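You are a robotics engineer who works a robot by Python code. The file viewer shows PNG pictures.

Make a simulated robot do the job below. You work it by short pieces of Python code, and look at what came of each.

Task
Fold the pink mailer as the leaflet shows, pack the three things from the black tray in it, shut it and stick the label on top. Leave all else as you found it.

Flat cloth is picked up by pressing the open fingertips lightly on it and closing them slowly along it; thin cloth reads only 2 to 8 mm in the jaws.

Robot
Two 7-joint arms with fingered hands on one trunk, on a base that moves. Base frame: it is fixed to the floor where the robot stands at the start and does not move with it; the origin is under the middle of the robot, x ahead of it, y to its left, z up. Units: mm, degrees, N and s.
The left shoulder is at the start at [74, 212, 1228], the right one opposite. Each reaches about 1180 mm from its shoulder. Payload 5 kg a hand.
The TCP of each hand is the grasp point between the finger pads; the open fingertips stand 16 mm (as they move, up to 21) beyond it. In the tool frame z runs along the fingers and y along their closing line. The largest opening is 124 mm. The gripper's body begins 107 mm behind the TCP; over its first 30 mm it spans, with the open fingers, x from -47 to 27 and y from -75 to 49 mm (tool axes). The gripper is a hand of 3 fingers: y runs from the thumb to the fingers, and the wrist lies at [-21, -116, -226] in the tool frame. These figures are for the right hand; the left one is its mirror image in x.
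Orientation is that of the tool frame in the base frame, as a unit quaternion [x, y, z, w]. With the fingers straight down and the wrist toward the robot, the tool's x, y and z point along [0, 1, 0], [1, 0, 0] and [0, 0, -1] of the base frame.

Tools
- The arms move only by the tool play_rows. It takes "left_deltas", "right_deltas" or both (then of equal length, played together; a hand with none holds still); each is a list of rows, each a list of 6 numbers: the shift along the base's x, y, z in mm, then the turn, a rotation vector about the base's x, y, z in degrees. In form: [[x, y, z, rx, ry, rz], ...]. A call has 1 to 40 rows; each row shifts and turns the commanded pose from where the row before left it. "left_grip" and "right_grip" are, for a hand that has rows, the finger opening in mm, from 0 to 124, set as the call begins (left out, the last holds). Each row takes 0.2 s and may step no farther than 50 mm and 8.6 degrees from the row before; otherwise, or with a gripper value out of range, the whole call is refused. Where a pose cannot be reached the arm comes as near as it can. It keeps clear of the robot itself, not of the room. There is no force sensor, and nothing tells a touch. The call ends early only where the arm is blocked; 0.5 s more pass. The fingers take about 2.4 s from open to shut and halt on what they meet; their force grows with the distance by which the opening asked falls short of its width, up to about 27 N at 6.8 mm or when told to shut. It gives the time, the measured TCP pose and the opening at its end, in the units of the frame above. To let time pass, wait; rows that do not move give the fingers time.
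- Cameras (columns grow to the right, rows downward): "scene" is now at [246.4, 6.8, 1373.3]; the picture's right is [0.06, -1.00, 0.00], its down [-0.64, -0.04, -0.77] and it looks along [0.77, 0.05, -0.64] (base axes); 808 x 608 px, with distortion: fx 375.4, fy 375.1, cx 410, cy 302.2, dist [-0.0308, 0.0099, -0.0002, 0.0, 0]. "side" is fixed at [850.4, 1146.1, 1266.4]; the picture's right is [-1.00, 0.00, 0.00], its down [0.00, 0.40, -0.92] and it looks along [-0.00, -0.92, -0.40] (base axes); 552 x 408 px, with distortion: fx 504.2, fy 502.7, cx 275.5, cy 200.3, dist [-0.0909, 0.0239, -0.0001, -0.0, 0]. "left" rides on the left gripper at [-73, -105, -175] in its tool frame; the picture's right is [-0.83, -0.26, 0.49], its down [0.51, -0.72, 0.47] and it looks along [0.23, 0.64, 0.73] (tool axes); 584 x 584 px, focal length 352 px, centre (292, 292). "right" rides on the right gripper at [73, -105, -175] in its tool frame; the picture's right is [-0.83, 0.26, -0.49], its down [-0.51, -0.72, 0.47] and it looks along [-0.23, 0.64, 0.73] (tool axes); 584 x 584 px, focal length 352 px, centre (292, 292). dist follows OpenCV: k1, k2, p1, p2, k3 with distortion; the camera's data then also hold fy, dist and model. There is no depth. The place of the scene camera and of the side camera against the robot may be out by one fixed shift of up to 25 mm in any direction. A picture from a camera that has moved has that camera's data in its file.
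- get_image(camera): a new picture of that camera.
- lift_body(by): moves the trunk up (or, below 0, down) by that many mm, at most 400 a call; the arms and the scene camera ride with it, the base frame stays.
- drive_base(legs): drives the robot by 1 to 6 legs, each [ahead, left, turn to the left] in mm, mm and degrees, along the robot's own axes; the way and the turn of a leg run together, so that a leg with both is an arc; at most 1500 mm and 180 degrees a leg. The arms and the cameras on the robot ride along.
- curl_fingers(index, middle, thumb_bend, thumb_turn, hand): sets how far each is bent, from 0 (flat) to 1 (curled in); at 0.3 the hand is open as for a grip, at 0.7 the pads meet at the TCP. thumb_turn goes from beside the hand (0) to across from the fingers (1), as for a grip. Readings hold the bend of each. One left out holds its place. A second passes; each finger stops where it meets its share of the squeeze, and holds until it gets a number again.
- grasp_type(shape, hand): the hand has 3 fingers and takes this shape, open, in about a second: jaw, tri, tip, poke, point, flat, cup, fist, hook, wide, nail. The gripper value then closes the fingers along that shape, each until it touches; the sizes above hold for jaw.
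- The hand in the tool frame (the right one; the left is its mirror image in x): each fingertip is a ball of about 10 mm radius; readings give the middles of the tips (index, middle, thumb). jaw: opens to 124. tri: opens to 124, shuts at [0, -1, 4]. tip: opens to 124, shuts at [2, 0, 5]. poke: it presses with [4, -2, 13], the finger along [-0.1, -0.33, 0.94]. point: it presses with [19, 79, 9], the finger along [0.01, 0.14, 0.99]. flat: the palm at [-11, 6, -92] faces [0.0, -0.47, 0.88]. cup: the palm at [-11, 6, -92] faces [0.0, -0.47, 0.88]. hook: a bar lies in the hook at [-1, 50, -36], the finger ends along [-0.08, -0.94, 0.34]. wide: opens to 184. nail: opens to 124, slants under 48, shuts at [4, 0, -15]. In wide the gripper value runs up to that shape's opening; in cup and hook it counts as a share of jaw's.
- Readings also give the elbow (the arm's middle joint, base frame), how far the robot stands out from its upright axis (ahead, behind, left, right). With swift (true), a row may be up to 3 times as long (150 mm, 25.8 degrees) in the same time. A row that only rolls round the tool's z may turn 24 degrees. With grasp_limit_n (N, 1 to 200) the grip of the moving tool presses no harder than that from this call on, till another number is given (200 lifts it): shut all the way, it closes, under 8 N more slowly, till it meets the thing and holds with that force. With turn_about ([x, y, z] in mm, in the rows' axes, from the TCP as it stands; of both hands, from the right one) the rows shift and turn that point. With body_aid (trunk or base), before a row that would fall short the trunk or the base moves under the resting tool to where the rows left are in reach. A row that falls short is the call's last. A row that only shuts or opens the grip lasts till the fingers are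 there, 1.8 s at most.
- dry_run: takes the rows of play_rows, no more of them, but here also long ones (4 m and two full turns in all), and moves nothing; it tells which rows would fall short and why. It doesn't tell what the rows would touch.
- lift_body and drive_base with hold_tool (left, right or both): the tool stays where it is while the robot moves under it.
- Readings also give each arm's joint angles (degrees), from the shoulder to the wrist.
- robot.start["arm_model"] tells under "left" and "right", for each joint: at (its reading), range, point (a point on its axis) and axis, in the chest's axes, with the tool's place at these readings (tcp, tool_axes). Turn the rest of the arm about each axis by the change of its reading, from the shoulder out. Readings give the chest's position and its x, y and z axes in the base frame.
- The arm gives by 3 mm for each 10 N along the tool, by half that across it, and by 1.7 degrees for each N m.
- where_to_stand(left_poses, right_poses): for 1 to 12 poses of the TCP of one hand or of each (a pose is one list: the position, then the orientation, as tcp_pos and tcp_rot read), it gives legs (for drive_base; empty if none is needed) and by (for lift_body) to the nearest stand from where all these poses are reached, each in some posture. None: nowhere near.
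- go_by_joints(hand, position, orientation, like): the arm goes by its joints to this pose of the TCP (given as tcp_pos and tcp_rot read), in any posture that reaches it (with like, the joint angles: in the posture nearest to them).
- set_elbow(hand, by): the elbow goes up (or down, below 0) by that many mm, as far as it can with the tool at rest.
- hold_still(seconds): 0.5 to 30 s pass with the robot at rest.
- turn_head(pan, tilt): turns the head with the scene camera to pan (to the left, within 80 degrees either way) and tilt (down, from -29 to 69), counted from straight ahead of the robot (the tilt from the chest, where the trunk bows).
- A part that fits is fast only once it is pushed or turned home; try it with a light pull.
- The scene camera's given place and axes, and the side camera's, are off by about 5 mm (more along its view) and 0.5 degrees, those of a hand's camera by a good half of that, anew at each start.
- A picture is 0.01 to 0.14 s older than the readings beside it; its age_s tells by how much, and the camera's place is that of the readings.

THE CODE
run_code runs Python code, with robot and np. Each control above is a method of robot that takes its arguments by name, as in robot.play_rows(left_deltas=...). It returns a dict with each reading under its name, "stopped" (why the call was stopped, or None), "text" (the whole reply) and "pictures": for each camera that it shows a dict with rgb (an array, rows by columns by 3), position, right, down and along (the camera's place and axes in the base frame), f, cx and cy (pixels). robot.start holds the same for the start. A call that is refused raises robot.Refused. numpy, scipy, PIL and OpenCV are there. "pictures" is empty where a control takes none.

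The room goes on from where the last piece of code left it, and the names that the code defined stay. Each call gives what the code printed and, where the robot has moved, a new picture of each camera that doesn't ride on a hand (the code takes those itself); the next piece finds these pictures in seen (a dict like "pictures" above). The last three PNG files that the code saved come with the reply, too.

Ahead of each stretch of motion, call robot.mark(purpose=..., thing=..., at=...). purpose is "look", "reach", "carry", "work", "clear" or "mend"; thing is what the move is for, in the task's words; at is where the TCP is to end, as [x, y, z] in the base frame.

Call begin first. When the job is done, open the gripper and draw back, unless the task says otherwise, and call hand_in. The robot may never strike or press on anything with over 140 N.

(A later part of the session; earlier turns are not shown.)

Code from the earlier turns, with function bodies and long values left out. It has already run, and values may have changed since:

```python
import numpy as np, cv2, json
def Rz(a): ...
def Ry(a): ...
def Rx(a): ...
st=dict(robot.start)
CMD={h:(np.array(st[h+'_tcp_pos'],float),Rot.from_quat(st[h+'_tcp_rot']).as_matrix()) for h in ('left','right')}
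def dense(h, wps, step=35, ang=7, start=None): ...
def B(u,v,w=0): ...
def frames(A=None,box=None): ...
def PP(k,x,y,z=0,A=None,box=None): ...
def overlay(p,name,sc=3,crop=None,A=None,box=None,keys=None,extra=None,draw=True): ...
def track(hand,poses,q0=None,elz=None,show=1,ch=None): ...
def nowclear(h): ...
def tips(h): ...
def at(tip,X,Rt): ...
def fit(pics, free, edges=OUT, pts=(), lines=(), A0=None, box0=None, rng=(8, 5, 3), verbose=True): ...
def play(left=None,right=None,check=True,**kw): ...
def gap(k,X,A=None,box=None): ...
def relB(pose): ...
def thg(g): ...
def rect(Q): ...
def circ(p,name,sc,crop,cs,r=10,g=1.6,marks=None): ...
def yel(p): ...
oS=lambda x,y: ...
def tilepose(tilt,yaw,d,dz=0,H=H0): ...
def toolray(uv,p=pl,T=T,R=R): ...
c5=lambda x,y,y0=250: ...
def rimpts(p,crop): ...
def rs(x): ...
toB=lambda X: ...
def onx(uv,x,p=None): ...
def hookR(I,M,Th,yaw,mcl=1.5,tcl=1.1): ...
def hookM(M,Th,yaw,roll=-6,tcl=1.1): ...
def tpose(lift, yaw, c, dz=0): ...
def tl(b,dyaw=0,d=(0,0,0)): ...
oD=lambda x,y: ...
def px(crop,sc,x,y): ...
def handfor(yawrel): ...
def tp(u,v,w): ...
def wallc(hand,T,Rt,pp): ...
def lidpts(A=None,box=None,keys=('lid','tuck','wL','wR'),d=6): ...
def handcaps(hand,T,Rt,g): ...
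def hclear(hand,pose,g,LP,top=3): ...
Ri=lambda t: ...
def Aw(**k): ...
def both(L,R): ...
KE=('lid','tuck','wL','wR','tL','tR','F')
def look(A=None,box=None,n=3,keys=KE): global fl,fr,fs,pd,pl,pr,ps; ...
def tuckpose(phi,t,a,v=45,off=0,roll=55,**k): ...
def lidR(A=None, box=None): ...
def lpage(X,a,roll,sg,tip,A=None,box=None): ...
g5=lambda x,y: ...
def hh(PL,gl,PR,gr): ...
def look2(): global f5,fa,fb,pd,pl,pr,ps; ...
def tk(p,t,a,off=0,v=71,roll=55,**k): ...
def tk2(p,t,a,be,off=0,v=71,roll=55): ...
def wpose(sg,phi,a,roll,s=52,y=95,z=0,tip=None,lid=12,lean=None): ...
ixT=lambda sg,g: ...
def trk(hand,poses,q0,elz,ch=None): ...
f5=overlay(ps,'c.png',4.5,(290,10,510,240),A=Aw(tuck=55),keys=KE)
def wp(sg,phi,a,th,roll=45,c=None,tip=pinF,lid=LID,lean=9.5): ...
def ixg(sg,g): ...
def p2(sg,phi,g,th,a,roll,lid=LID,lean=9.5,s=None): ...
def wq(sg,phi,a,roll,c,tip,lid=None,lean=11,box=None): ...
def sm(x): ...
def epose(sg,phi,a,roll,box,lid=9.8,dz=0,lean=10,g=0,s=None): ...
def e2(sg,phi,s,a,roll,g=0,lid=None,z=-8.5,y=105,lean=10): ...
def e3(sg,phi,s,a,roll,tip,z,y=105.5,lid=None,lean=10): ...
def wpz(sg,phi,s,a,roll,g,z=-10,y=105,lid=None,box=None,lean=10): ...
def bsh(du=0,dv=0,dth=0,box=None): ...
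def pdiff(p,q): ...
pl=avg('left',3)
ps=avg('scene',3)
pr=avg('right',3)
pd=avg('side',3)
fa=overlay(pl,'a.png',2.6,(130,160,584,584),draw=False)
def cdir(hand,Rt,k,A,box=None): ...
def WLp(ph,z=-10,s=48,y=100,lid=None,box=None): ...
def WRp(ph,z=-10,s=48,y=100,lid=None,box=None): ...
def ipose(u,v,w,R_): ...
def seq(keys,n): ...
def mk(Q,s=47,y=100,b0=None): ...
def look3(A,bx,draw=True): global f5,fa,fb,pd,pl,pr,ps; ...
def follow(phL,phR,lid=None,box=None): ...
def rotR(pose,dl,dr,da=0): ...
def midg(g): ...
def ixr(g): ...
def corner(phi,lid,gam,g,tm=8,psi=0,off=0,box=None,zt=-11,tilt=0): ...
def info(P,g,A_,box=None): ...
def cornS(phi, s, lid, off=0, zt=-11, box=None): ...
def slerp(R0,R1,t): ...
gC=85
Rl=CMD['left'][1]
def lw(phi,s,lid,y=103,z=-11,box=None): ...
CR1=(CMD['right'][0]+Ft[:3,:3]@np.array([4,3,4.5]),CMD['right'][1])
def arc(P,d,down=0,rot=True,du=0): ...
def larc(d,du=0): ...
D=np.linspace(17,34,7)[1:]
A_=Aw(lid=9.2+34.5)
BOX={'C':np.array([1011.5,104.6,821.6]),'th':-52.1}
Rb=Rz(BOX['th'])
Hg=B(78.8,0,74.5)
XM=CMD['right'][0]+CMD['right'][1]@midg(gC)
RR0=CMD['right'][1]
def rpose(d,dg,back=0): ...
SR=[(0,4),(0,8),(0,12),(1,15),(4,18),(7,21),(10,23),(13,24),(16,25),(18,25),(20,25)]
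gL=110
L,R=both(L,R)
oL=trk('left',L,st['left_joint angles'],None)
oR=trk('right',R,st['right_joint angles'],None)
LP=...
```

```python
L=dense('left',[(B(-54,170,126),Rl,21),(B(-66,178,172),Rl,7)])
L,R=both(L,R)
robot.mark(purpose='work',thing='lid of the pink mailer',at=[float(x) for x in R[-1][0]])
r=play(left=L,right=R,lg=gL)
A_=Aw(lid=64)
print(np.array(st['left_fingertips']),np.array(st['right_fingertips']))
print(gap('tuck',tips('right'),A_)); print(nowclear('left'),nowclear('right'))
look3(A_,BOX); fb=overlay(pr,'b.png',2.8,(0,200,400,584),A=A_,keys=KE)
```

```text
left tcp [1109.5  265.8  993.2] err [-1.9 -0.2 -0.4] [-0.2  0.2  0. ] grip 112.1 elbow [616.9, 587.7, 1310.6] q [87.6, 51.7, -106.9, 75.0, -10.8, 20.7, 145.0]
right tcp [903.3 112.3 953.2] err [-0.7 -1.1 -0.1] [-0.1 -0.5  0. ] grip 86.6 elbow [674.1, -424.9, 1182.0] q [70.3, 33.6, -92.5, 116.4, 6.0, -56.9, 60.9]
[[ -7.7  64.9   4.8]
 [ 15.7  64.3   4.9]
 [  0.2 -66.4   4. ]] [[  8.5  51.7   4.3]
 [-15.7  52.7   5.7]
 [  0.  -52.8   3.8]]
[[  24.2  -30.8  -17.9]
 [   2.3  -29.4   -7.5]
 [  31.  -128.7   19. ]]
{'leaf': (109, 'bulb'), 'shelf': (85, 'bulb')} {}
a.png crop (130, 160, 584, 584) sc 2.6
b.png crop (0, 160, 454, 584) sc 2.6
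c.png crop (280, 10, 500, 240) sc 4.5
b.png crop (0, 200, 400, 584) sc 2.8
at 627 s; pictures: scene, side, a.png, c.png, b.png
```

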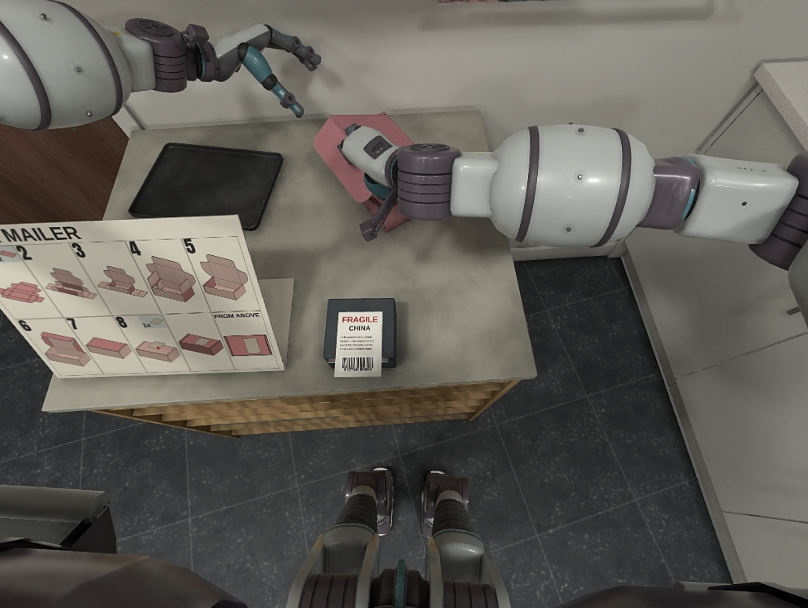

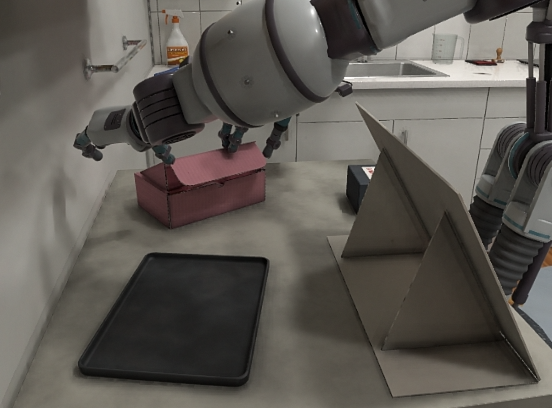

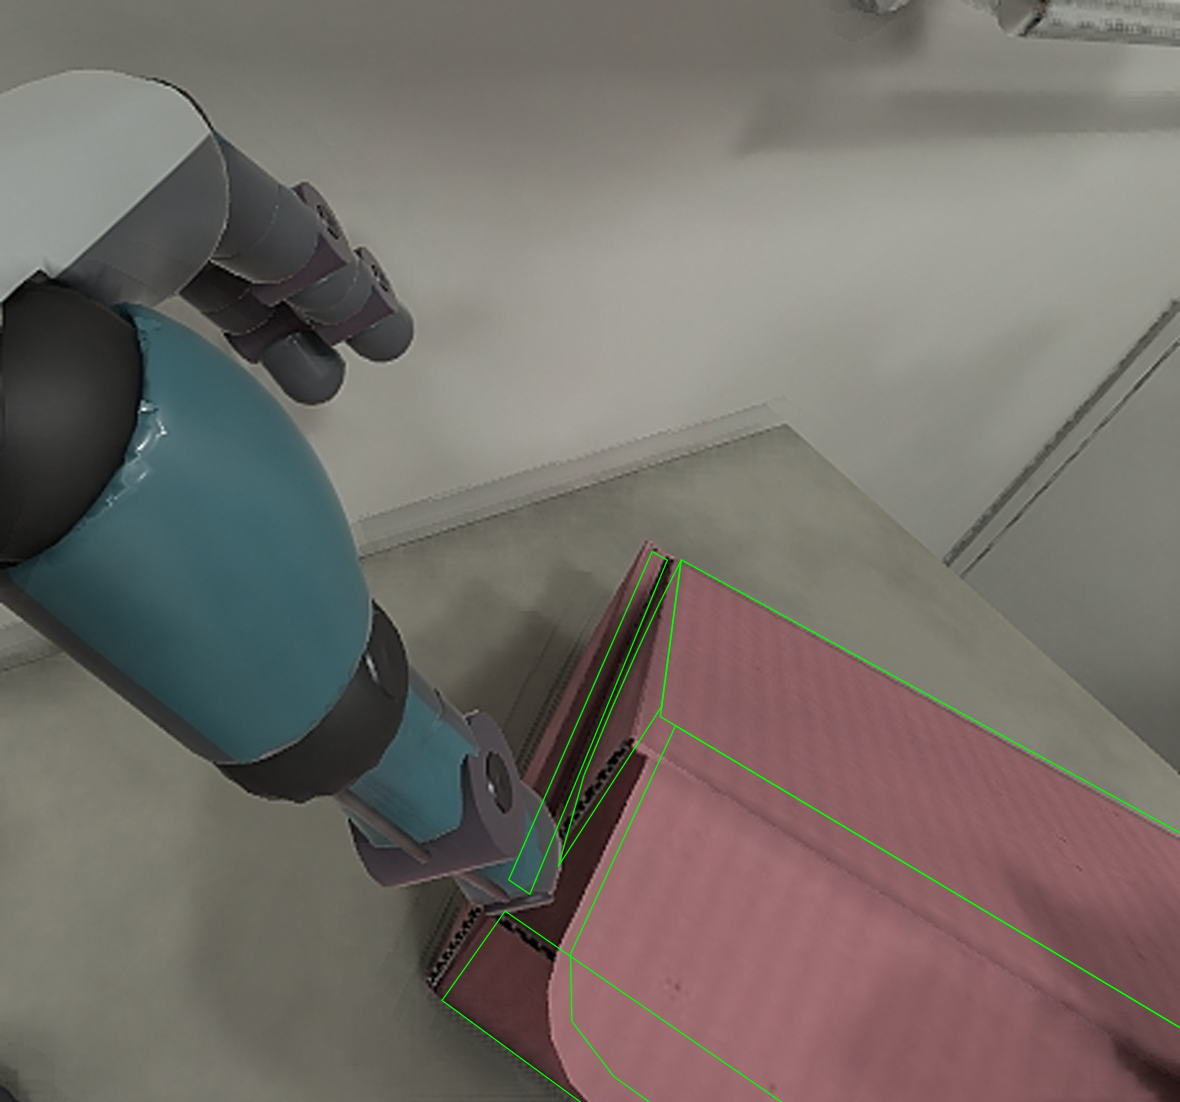

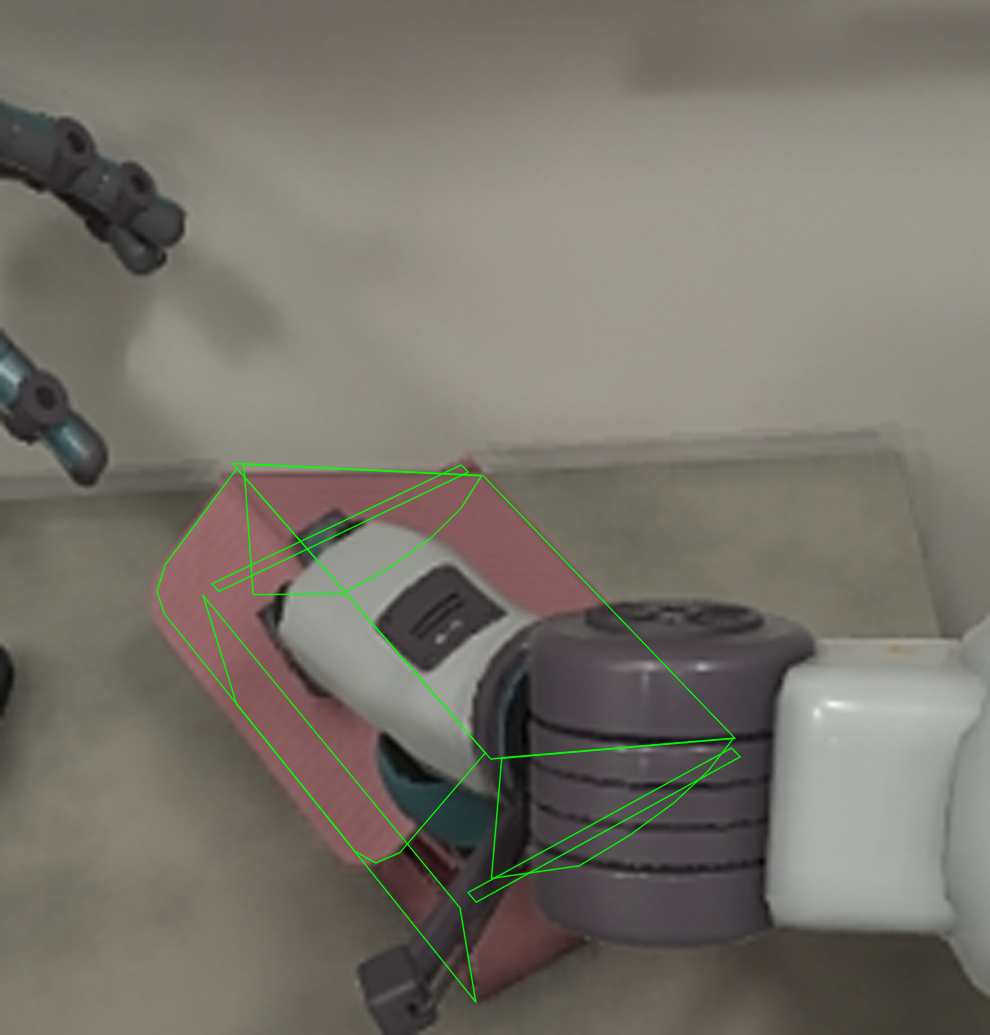

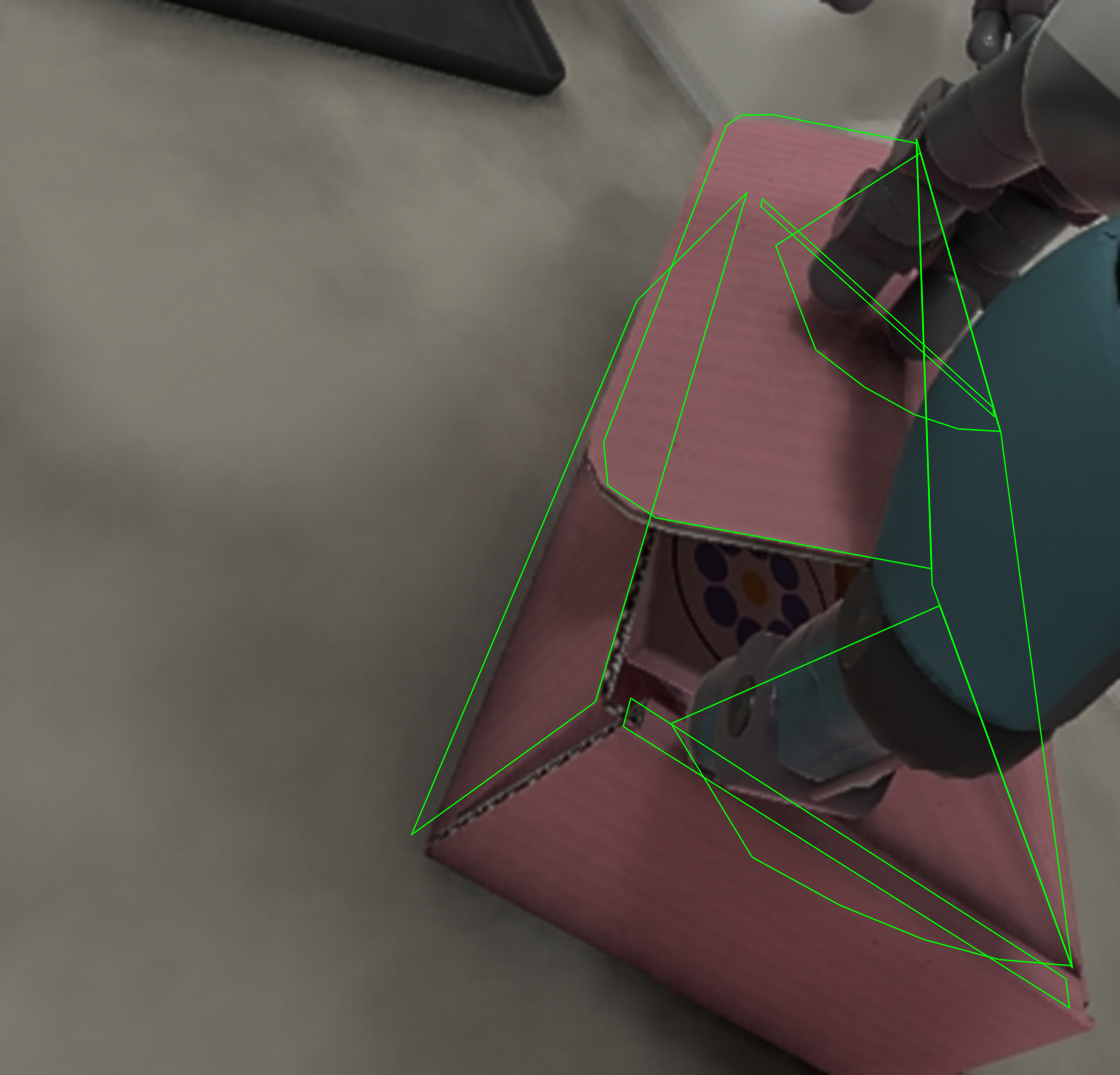

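```python
pts=[(pl,'lid',(0,107),fa(680,562)),(pl,'lid',(150,107),fa(637,742)),(pl,'F',(75,-116),fa(490,910)),(pl,'floor',(-77,118),fa(437,995)),
 (pr,'floor',(-77,-118),fb(432,850)),(pr,'F',(75,116),fb(608,708)),(pr,'lid',(0,-107),fb(1078,975)),(pr,'tuck',(55,-103),fb(640,520)),
 (ps,'lid',(150,107),f5(226,473)),(ps,'lid',(0,107),f5(483,473)),(ps,'floor',(-77,-118),f5(478,1003))]
lines=[(pl,'lid',(150,107),(150,-107),fa(1000,965)),(pr,'tuck',(70,-85),(70,85),fb(655,275)),(pr,'tuck',(0,-103),(55,-103),fb(800,552)),(ps,'tuck',(70,-85),(70,85),f5(250,735)),(pl,'tuck',(0,103),(55,103),fa(600,855))]
AB,bB=fit([],['x','y','th','lid','tuck','K'],edges={},pts=pts,lines=lines,A0=Aw(lid=65))
print(gap('tuck',tips('right'),AB,bB),gap('lid',tips('right'),AB,bB))
overlay(pl,'a.png',2.6,(130,160,584,584),A=AB,box=bB,keys=KE); overlay(pr,'b.png',2.8,(0,200,400,584),A=AB,box=bB,keys=KE); overlay(pd,'c.png',7,(125,115,295,245),A=AB,box=bB,keys=KE)
```

```text
pose [1013.7  104.1  821.6] -51.26 {'lid': 66.9, 'tuck': 55.0, 'K': 88.6} rms 0.97 []
[-2.  -2.5  2.6 -0.7  5.5 -0.3 -0.6  0.1 -4.1 -0.7  0.7 -0.3  0.1 -4.9 -1.  -0.2  0.1  0.9 -0.6 -0.2  1.2 -0.5  4.4  1.7  1.6  0.3  4.4]
[[  21.3  -31.   -21.2]
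 [  -1.3  -30.   -12.5]
 [  26.7 -129.1   15.3]] [[ 178.6  -31.     5.3]
 [ 158.5  -30.    -8.2]
 [ 151.8 -129.1   30.6]]
a.png crop (130, 160, 584, 584) sc 2.6
b.png crop (0, 200, 400, 584) sc 2.8
c.png crop (125, 115, 295, 245) sc 7
at 627 s; pictures: a.png, b.png, c.png
```

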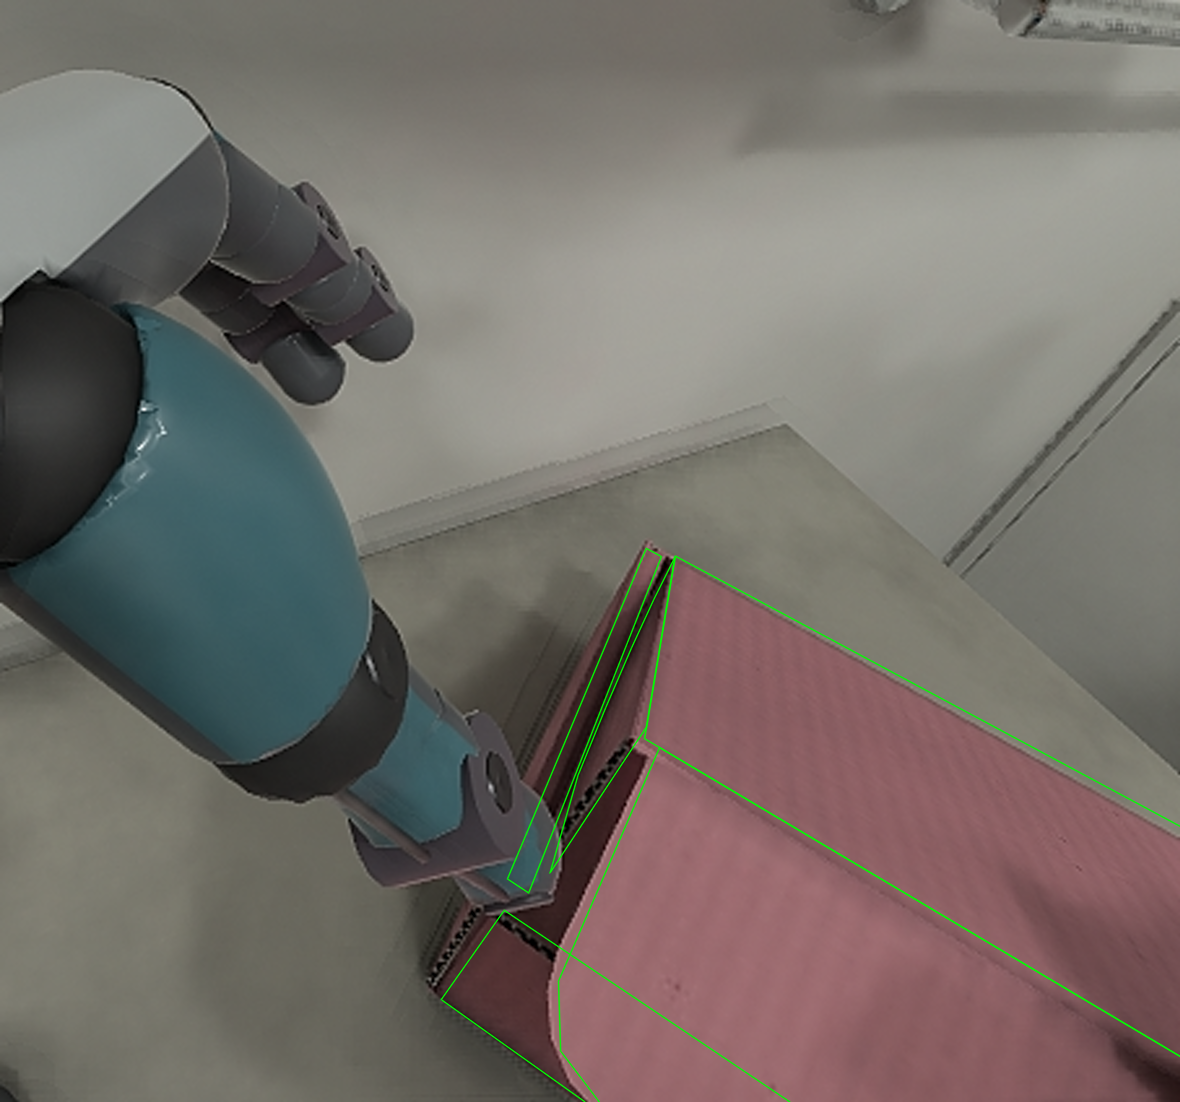

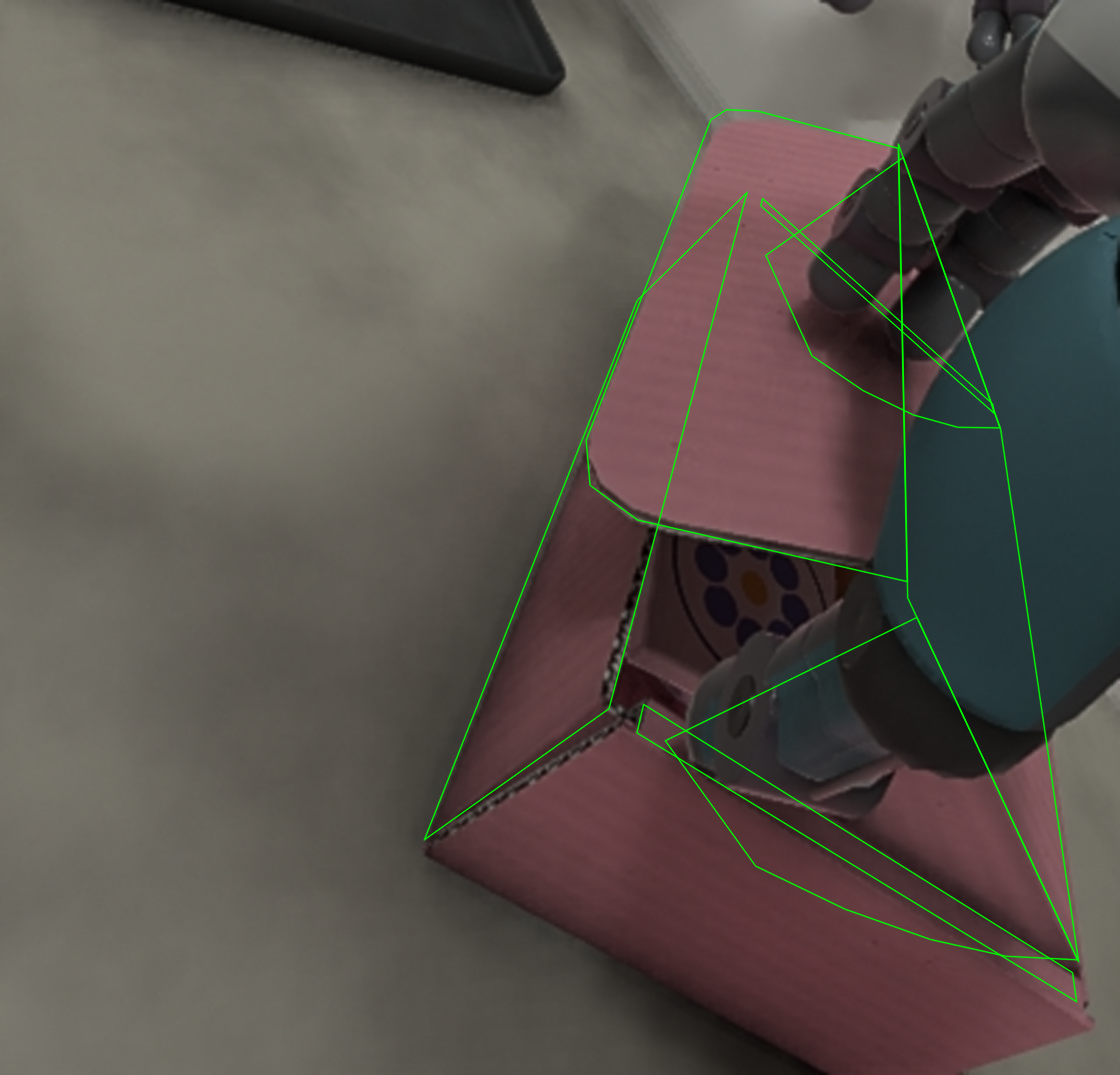

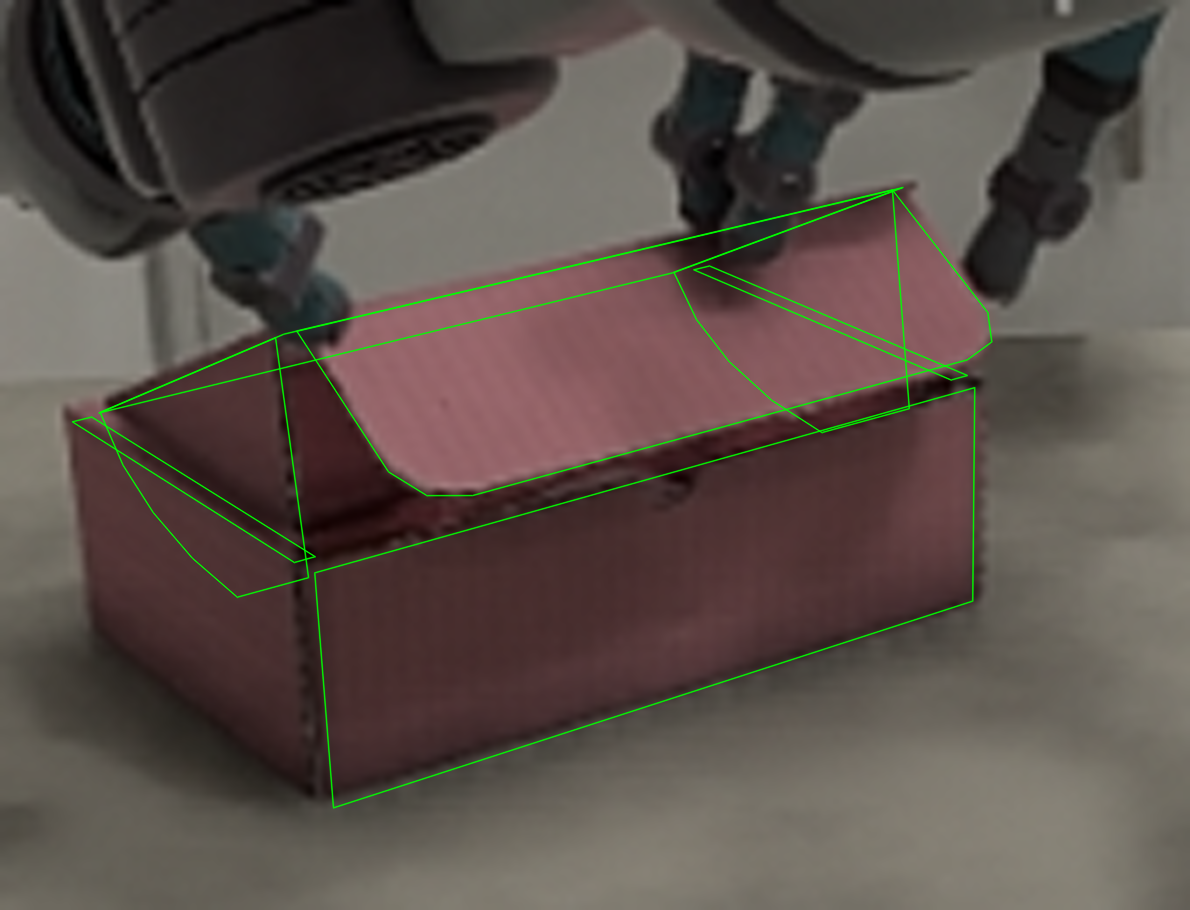

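```python
BOX={'C':np.array([1013.0,104.3,821.6]),'th':-51.5}; ANG=Aw(lid=66.7,tuck=56); Rb=Rz(BOX['th'])
RR1=CMD['right'][1]; XM=CMD['right'][0]+RR1@midg(gC); g0=gap('lid',[XM])[0]; print(g0)
def hold(lid,yl,back,z=-11.3,v=None,dg=0,box=None):
    return at(midg(gC),PP('lid',yl,g0[1] if v is None else v,z,Aw(lid=lid),box),Rb@Ry(back)@Rb.T@RR1@Rx(dg))
rad=np.hypot(g0[0]-149,g0[2]); ps0=np.degrees(np.arctan2(g0[0]-149,-g0[2])); print(rad,ps0)
SS=[(66,ps0-6,8),(64.5,ps0-12,16),(63,ps0-18,24),(61.5,ps0-27,32)]
R=[hold(l,149+rad*np.sin(np.radians(p)),b,-rad*np.cos(np.radians(p))) for l,p,b in SS]
R+=[hold(l,y,b,-12) for l,y,b in ((60,149,40),(59,141,47),(58,133,52),(57.5,125,52),(57.5,118,52))]
LS=[66,64.5,63,61.5,60,59,58,57.5,57.5]
oR=trk('right',R,st['right_joint angles'],None)
for l,r_,o in zip(LS,R,oR):
    LP=lidpts(Aw(lid=l),d=4,keys=('tuck','lid','wR','tR','F'))
    print([x for x in hclear('right',r_,gC,LP,10) if x[1] not in('mid3',)][:2],o[0].round(0),o[3],toB(r_[0]+r_[1]@thg(gC)).round(0))
robot.mark(purpose='work',thing='lid of the pink mailer',at=[float(x) for x in R[-1][0]])
r=play(right=R)
A_=Aw(lid=57.5)
print(np.array(st['right_fingertips'])); print(gap('lid',tips('right'),A_))
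look3(A_,BOX); fb=overlay(pr,'b.png',2.8,(0,200,400,584),A=A_,keys=KE); fd=overlay(pd,'c.png',7,(125,115,295,245),A=A_,keys=KE)
```

```text
[157.8 -29.7  -8.2]
12.041968082251625 47.12489759925822
[(12.0, 'ix3', 'tuck'), (15.2, 'th3', 'tuck')] [ 70.  36. -91. 116.  11. -51.  64.] {} [ -74. -128.  114.]
[(14.0, 'ix3', 'tuck'), (14.0, 'th3', 'tuck')] [ 70.  37. -89. 115.  16. -44.  66.] {} [ -76. -128.  120.]
[(13.1, 'th3', 'tuck'), (15.7, 'ix3', 'tuck')] [ 70.  39. -88. 113.  21. -38.  68.] {} [ -77. -128.  127.]
[(12.8, 'th3', 'tuck'), (16.7, 'ix3', 'tuck')] [ 70.  41. -87. 112.  27. -31.  69.] {} [ -77. -128.  134.]
[(12.7, 'th3', 'tuck'), (15.4, 'ix3', 'tuck')] [ 70.  42. -87. 110.  34. -24.  69.] {} [ -74. -128.  140.]
[(10.2, 'ix3', 'lid'), (10.2, 'ix3', 'tuck')] [ 70.  43. -88. 107.  43. -18.  66.] {} [ -68. -128.  142.]
[(6.2, 'ix3', 'lid'), (6.3, 'ix3', 'tuck')] [ 70.  44. -89. 105.  53. -13.  59.] {} [ -62. -128.  143.]
[(3.9, 'ix3', 'lid'), (3.9, 'ix3', 'tuck')] [ 70.  44. -89. 104.  57. -12.  56.] {} [ -54. -128.  139.]
[(4.1, 'ix3', 'lid'), (5.3, 'ix3', 'tuck')] [ 70.  44. -89. 103.  60. -11.  53.] {} [ -48. -128.  135.]
right tcp [929.7  79.2 971.8] err [-0.  -1.9 -1. ] [-0.  -0.4  0.1] grip 86.7 elbow [646.6, -495.7, 1230.2] q [75.3, 43.9, -96.2, 103.3, 48.6, -8.1, 66.6]
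[[  8.5  51.7   4.3]
 [-15.2  51.9   4.6]
 [  0.  -52.8   3.8]]
[[ 140.7  -30.8  -15.9]
 [ 117.2  -30.7  -12.8]
 [ 137.4 -129.    20.8]]
a.png crop (130, 160, 584, 584) sc 2.6
b.png crop (0, 160, 454, 584) sc 2.6
c.png crop (280, 10, 500, 240) sc 4.5
b.png crop (0, 200, 400, 584) sc 2.8
c.png crop (125, 115, 295, 245) sc 7
at 630 s; pictures: scene, side, a.png, b.png, c.png
```

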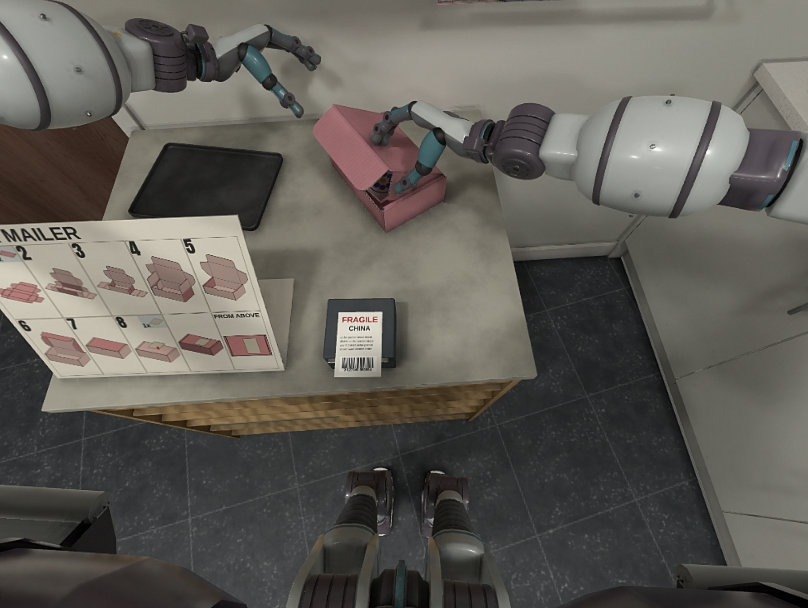

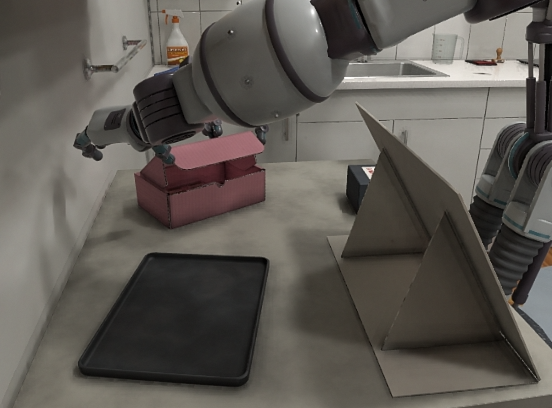

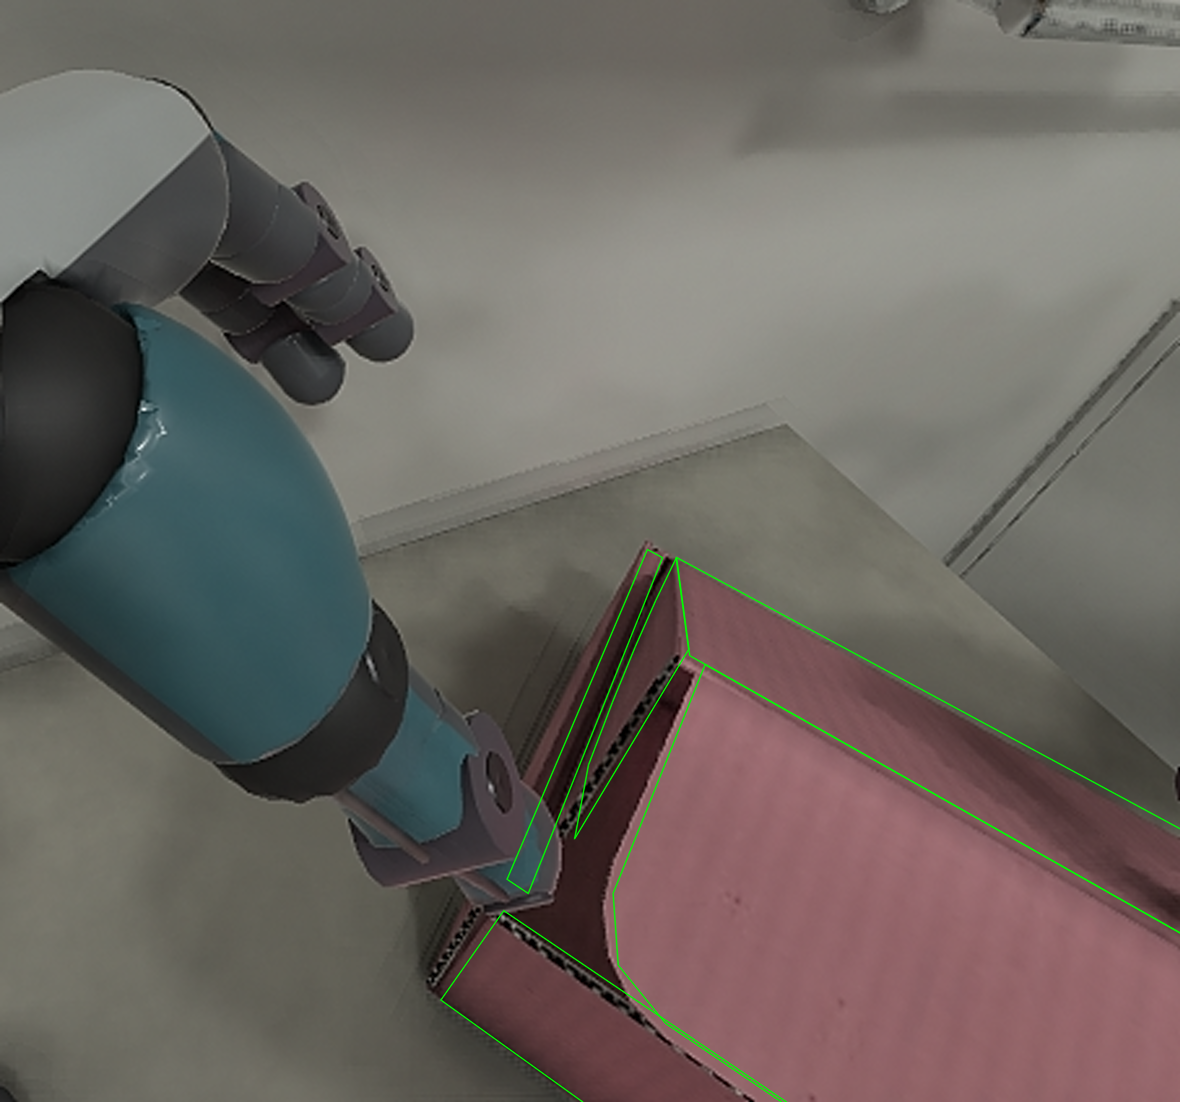

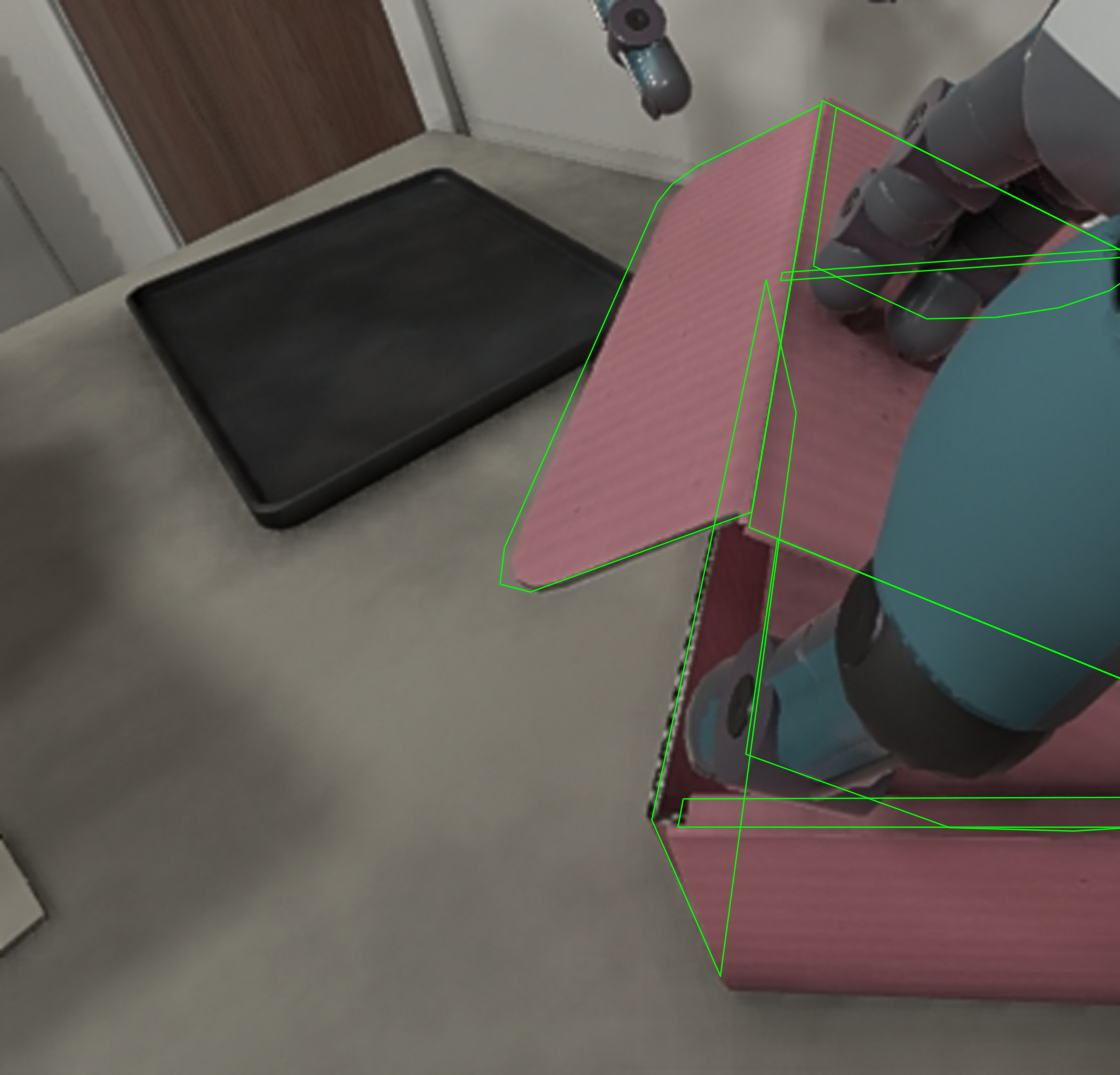

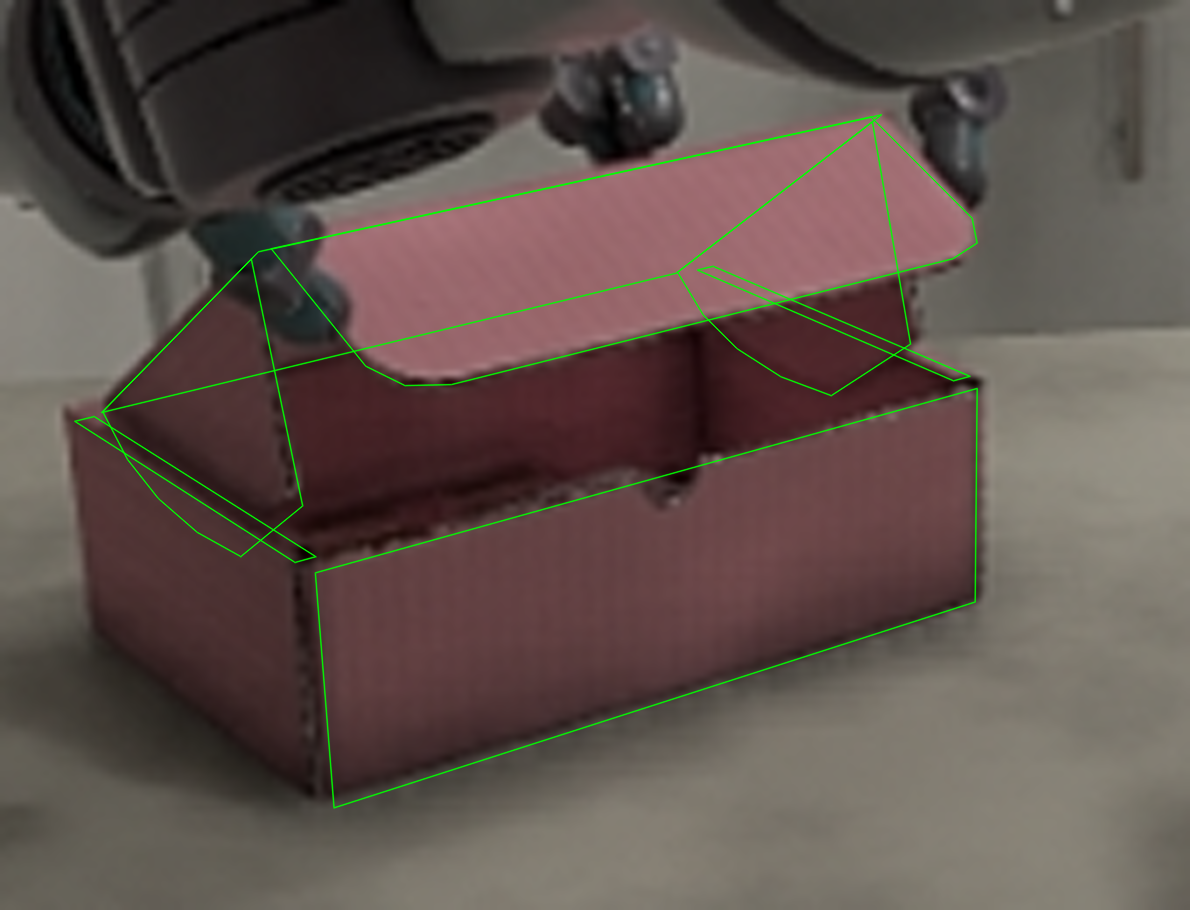

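```python
ANG=Aw(lid=57.5,tuck=58)
thL=np.array(st['left_fingertips'])[2]; print(thL)
def tp_(phi,t,off=0,v=38,lid=None,box=None,R_=None): return at(thL,PP('tuck',t,v,-11.3-off,Aw(tuck=phi,lid=ANG['lid'] if lid is None else lid),box),Rl if R_ is None else R_)
P0=tp_(58,52,22,v=55); P1=tp_(58,52,3)
print(toB(CMD['left'][0]+Rl@thL),toB(P0[0]+Rl@thL),toB(P1[0]+Rl@thL))
LA=dense('left',[(P0[0],Rl,26),(P1[0],Rl,13)])
PH_=np.linspace(58,110,10)[1:]
LB=[tp_(p,52-np.radians(p-58)*10) for p in PH_]
o=trk('left',LA+LB,st['left_joint angles'],None)
for i,(p,x) in enumerate(zip(LA+LB,o)):
    ph=58 if i<len(LA) else PH_[i-len(LA)]
    LP=lidpts(Aw(tuck=ph),d=4,keys=('tuck','lid','wL','tL','F'))
    print(round(ph),toB(p[0]+Rl@thL).round(0),hclear('left',p,gL,LP,3),x[0].round(0),x[3],hh(p,gL,CMD['right'],gC)[0],cdir('left',Rl,'tuck',Aw(tuck=ph)))
```

```text
[  0.2 -66.4   4. ]
[-109.2  129.1  160.3] [-106.    55.   166.7] [-98.2  38.  149.3]
58 [-108.  104.  162.] [(19.2, 'th3', 'tuck'), (40.7, 'th2', 'tuck'), (51.1, 'th3', 'lid')] [  88.   53. -108.   80.  -11.   17.  145.] {'leaf': (100, 'bulb'), 'shelf': (94, 'bulb')} 135 [-0.2  0.9  0.5]
58 [-107.   80.  165.] [(20.6, 'th3', 'tuck'), (40.5, 'th2', 'tuck'), (50.6, 'th3', 'lid')] [  89.   54. -109.   84.  -12.   14.  147.] {'leaf': (92, 'bulb'), 'shelf': (103, 'bulb')} 113 [-0.2  0.9  0.5]
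58 [-106.   55.  167.] [(22.1, 'th3', 'tuck'), (42.1, 'th2', 'tuck'), (43.5, 'mid3', 'lid')] [  90.   55. -110.   89.  -14.   11.  148.] {'leaf': (86, 'bulb'), 'shelf': (114, 'bulb')} 93 [-0.2  0.9  0.5]
58 [-102.   46.  158.] [(12.7, 'th3', 'tuck'), (32.6, 'th2', 'tuck'), (33.6, 'mid3', 'wL')] [  89.   55. -110.   89.  -10.    9.  145.] {'leaf': (80, 'bulb')} 84 [-0.2  0.9  0.5]
58 [-98.  38. 149.] [(3.2, 'th3', 'tuck'), (23.1, 'th2', 'tuck'), (23.7, 'mid3', 'lid')] [  89.   54. -111.   90.   -7.    8.  141.] {'leaf': (74, 'bulb')} 77 [-0.2  0.9  0.5]
64 [-95.  38. 142.] [(0.3, 'th3', 'tuck'), (20.9, 'th2', 'tuck'), (22.1, 'mid3', 'wL')] [  88.   54. -111.   89.   -4.    8.  138.] {'leaf': (71, 'bulb')} 76 [-0.2  0.9  0.4]
70 [-92.  38. 138.] [(0.1, 'th3', 'tuck'), (21.4, 'mid3', 'lid'), (21.4, 'mid3', 'wL')] [  88.   53. -110.   88.   -2.    8.  136.] {'leaf': (70, 'bulb')} 75 [-0.3  0.9  0.3]
75 [-89.  38. 134.] [(-0.0, 'th3', 'tuck'), (21.0, 'mid3', 'wL'), (21.1, 'mid3', 'lid')] [  87.   53. -110.   88.   -1.    8.  135.] {'leaf': (69, 'bulb')} 75 [-0.4  0.9  0.3]
81 [-86.  38. 130.] [(-0.1, 'th3', 'tuck'), (20.7, 'mid3', 'wL'), (20.9, 'ix3', 'wL')] [  87.   52. -110.   87.   -0.    8.  134.] {'leaf': (68, 'bulb')} 74 [-0.4  0.9  0.2]
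87 [-82.  38. 127.] [(-0.1, 'th3', 'tuck'), (20.4, 'ix3', 'lid'), (20.4, 'ix3', 'wL')] [  87.   52. -110.   87.    1.    8.  133.] {'leaf': (68, 'bulb')} 73 [-0.5  0.9  0.1]
93 [-78.  38. 124.] [(-0.3, 'th3', 'tuck'), (20.2, 'ix3', 'wL'), (20.3, 'ix3', 'lid')] [  86.   51. -110.   86.    1.    8.  133.] {'leaf': (68, 'bulb')} 72 [-0.5  0.8  0. ]
98 [-74.  38. 122.] [(-0.5, 'th3', 'tuck'), (20.4, 'ix3', 'wL'), (20.6, 'mid3', 'wL')] [  86.   51. -110.   86.    1.    8.  133.] {'leaf': (68, 'bulb')} 71 [-0.6  0.8  0.1]
104 [-70.  38. 120.] [(-0.5, 'th3', 'tuck'), (19.9, 'th2', 'tuck'), (20.8, 'mid3', 'lid')] [  86.   50. -109.   85.    1.    8.  133.] {'leaf': (69, 'bulb')} 70 [-0.6  0.8  0.2]
110 [-66.  38. 119.] [(-0.5, 'th3', 'tuck'), (18.7, 'th2', 'tuck'), (21.0, 'mid3', 'wL')] [  85.   50. -109.   85.    1.    8.  133.] {'leaf': (70, 'bulb')} 69 [-0.6  0.7  0.2]
at 630 s; pictures: none, as the robot has not moved
```

```python
robot.mark(purpose='work',thing='front flap of the lid of the pink mailer',at=[float(x) for x in LB[-1][0]])
r=play(left=LA+LB)
A_=Aw(tuck=110)
print(np.array(st['left_fingertips']),np.array(st['right_fingertips'])); print(gap('tuck',tips('left'),A_)[2],gap('lid',tips('right'),A_)[1])
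look3(A_,BOX); fb=overlay(pr,'b.png',2.8,(0,200,400,584),A=A_,keys=KE); fd=overlay(pd,'c.png',7,(125,115,295,245),A=A_,keys=KE)
```

```text
left tcp [1066.   178.7  952. ] err [-0.9  3.1  0.1] [-0.1  0.4 -0.2] grip 110.9 elbow [625.3, 578.0, 1289.1] q [83.9, 50.2, -106.4, 84.6, -10.6, 8.8, 143.3]
[[ -7.7  64.9   4.8]
 [ 15.7  64.3   4.9]
 [  0.5 -65.2   3.9]] [[  8.5  51.7   4.3]
 [-15.   51.7   4.5]
 [  0.  -52.8   3.8]]
[ 43.   40.4 -13.9] [117.2 -30.7 -12.4]
a.png crop (130, 160, 584, 584) sc 2.6
b.png crop (0, 160, 454, 584) sc 2.6
c.png crop (280, 10, 500, 240) sc 4.5
b.png crop (0, 200, 400, 584) sc 2.8
c.png crop (125, 115, 295, 245) sc 7
at 634 s; pictures: scene, side, a.png, b.png, c.png
```

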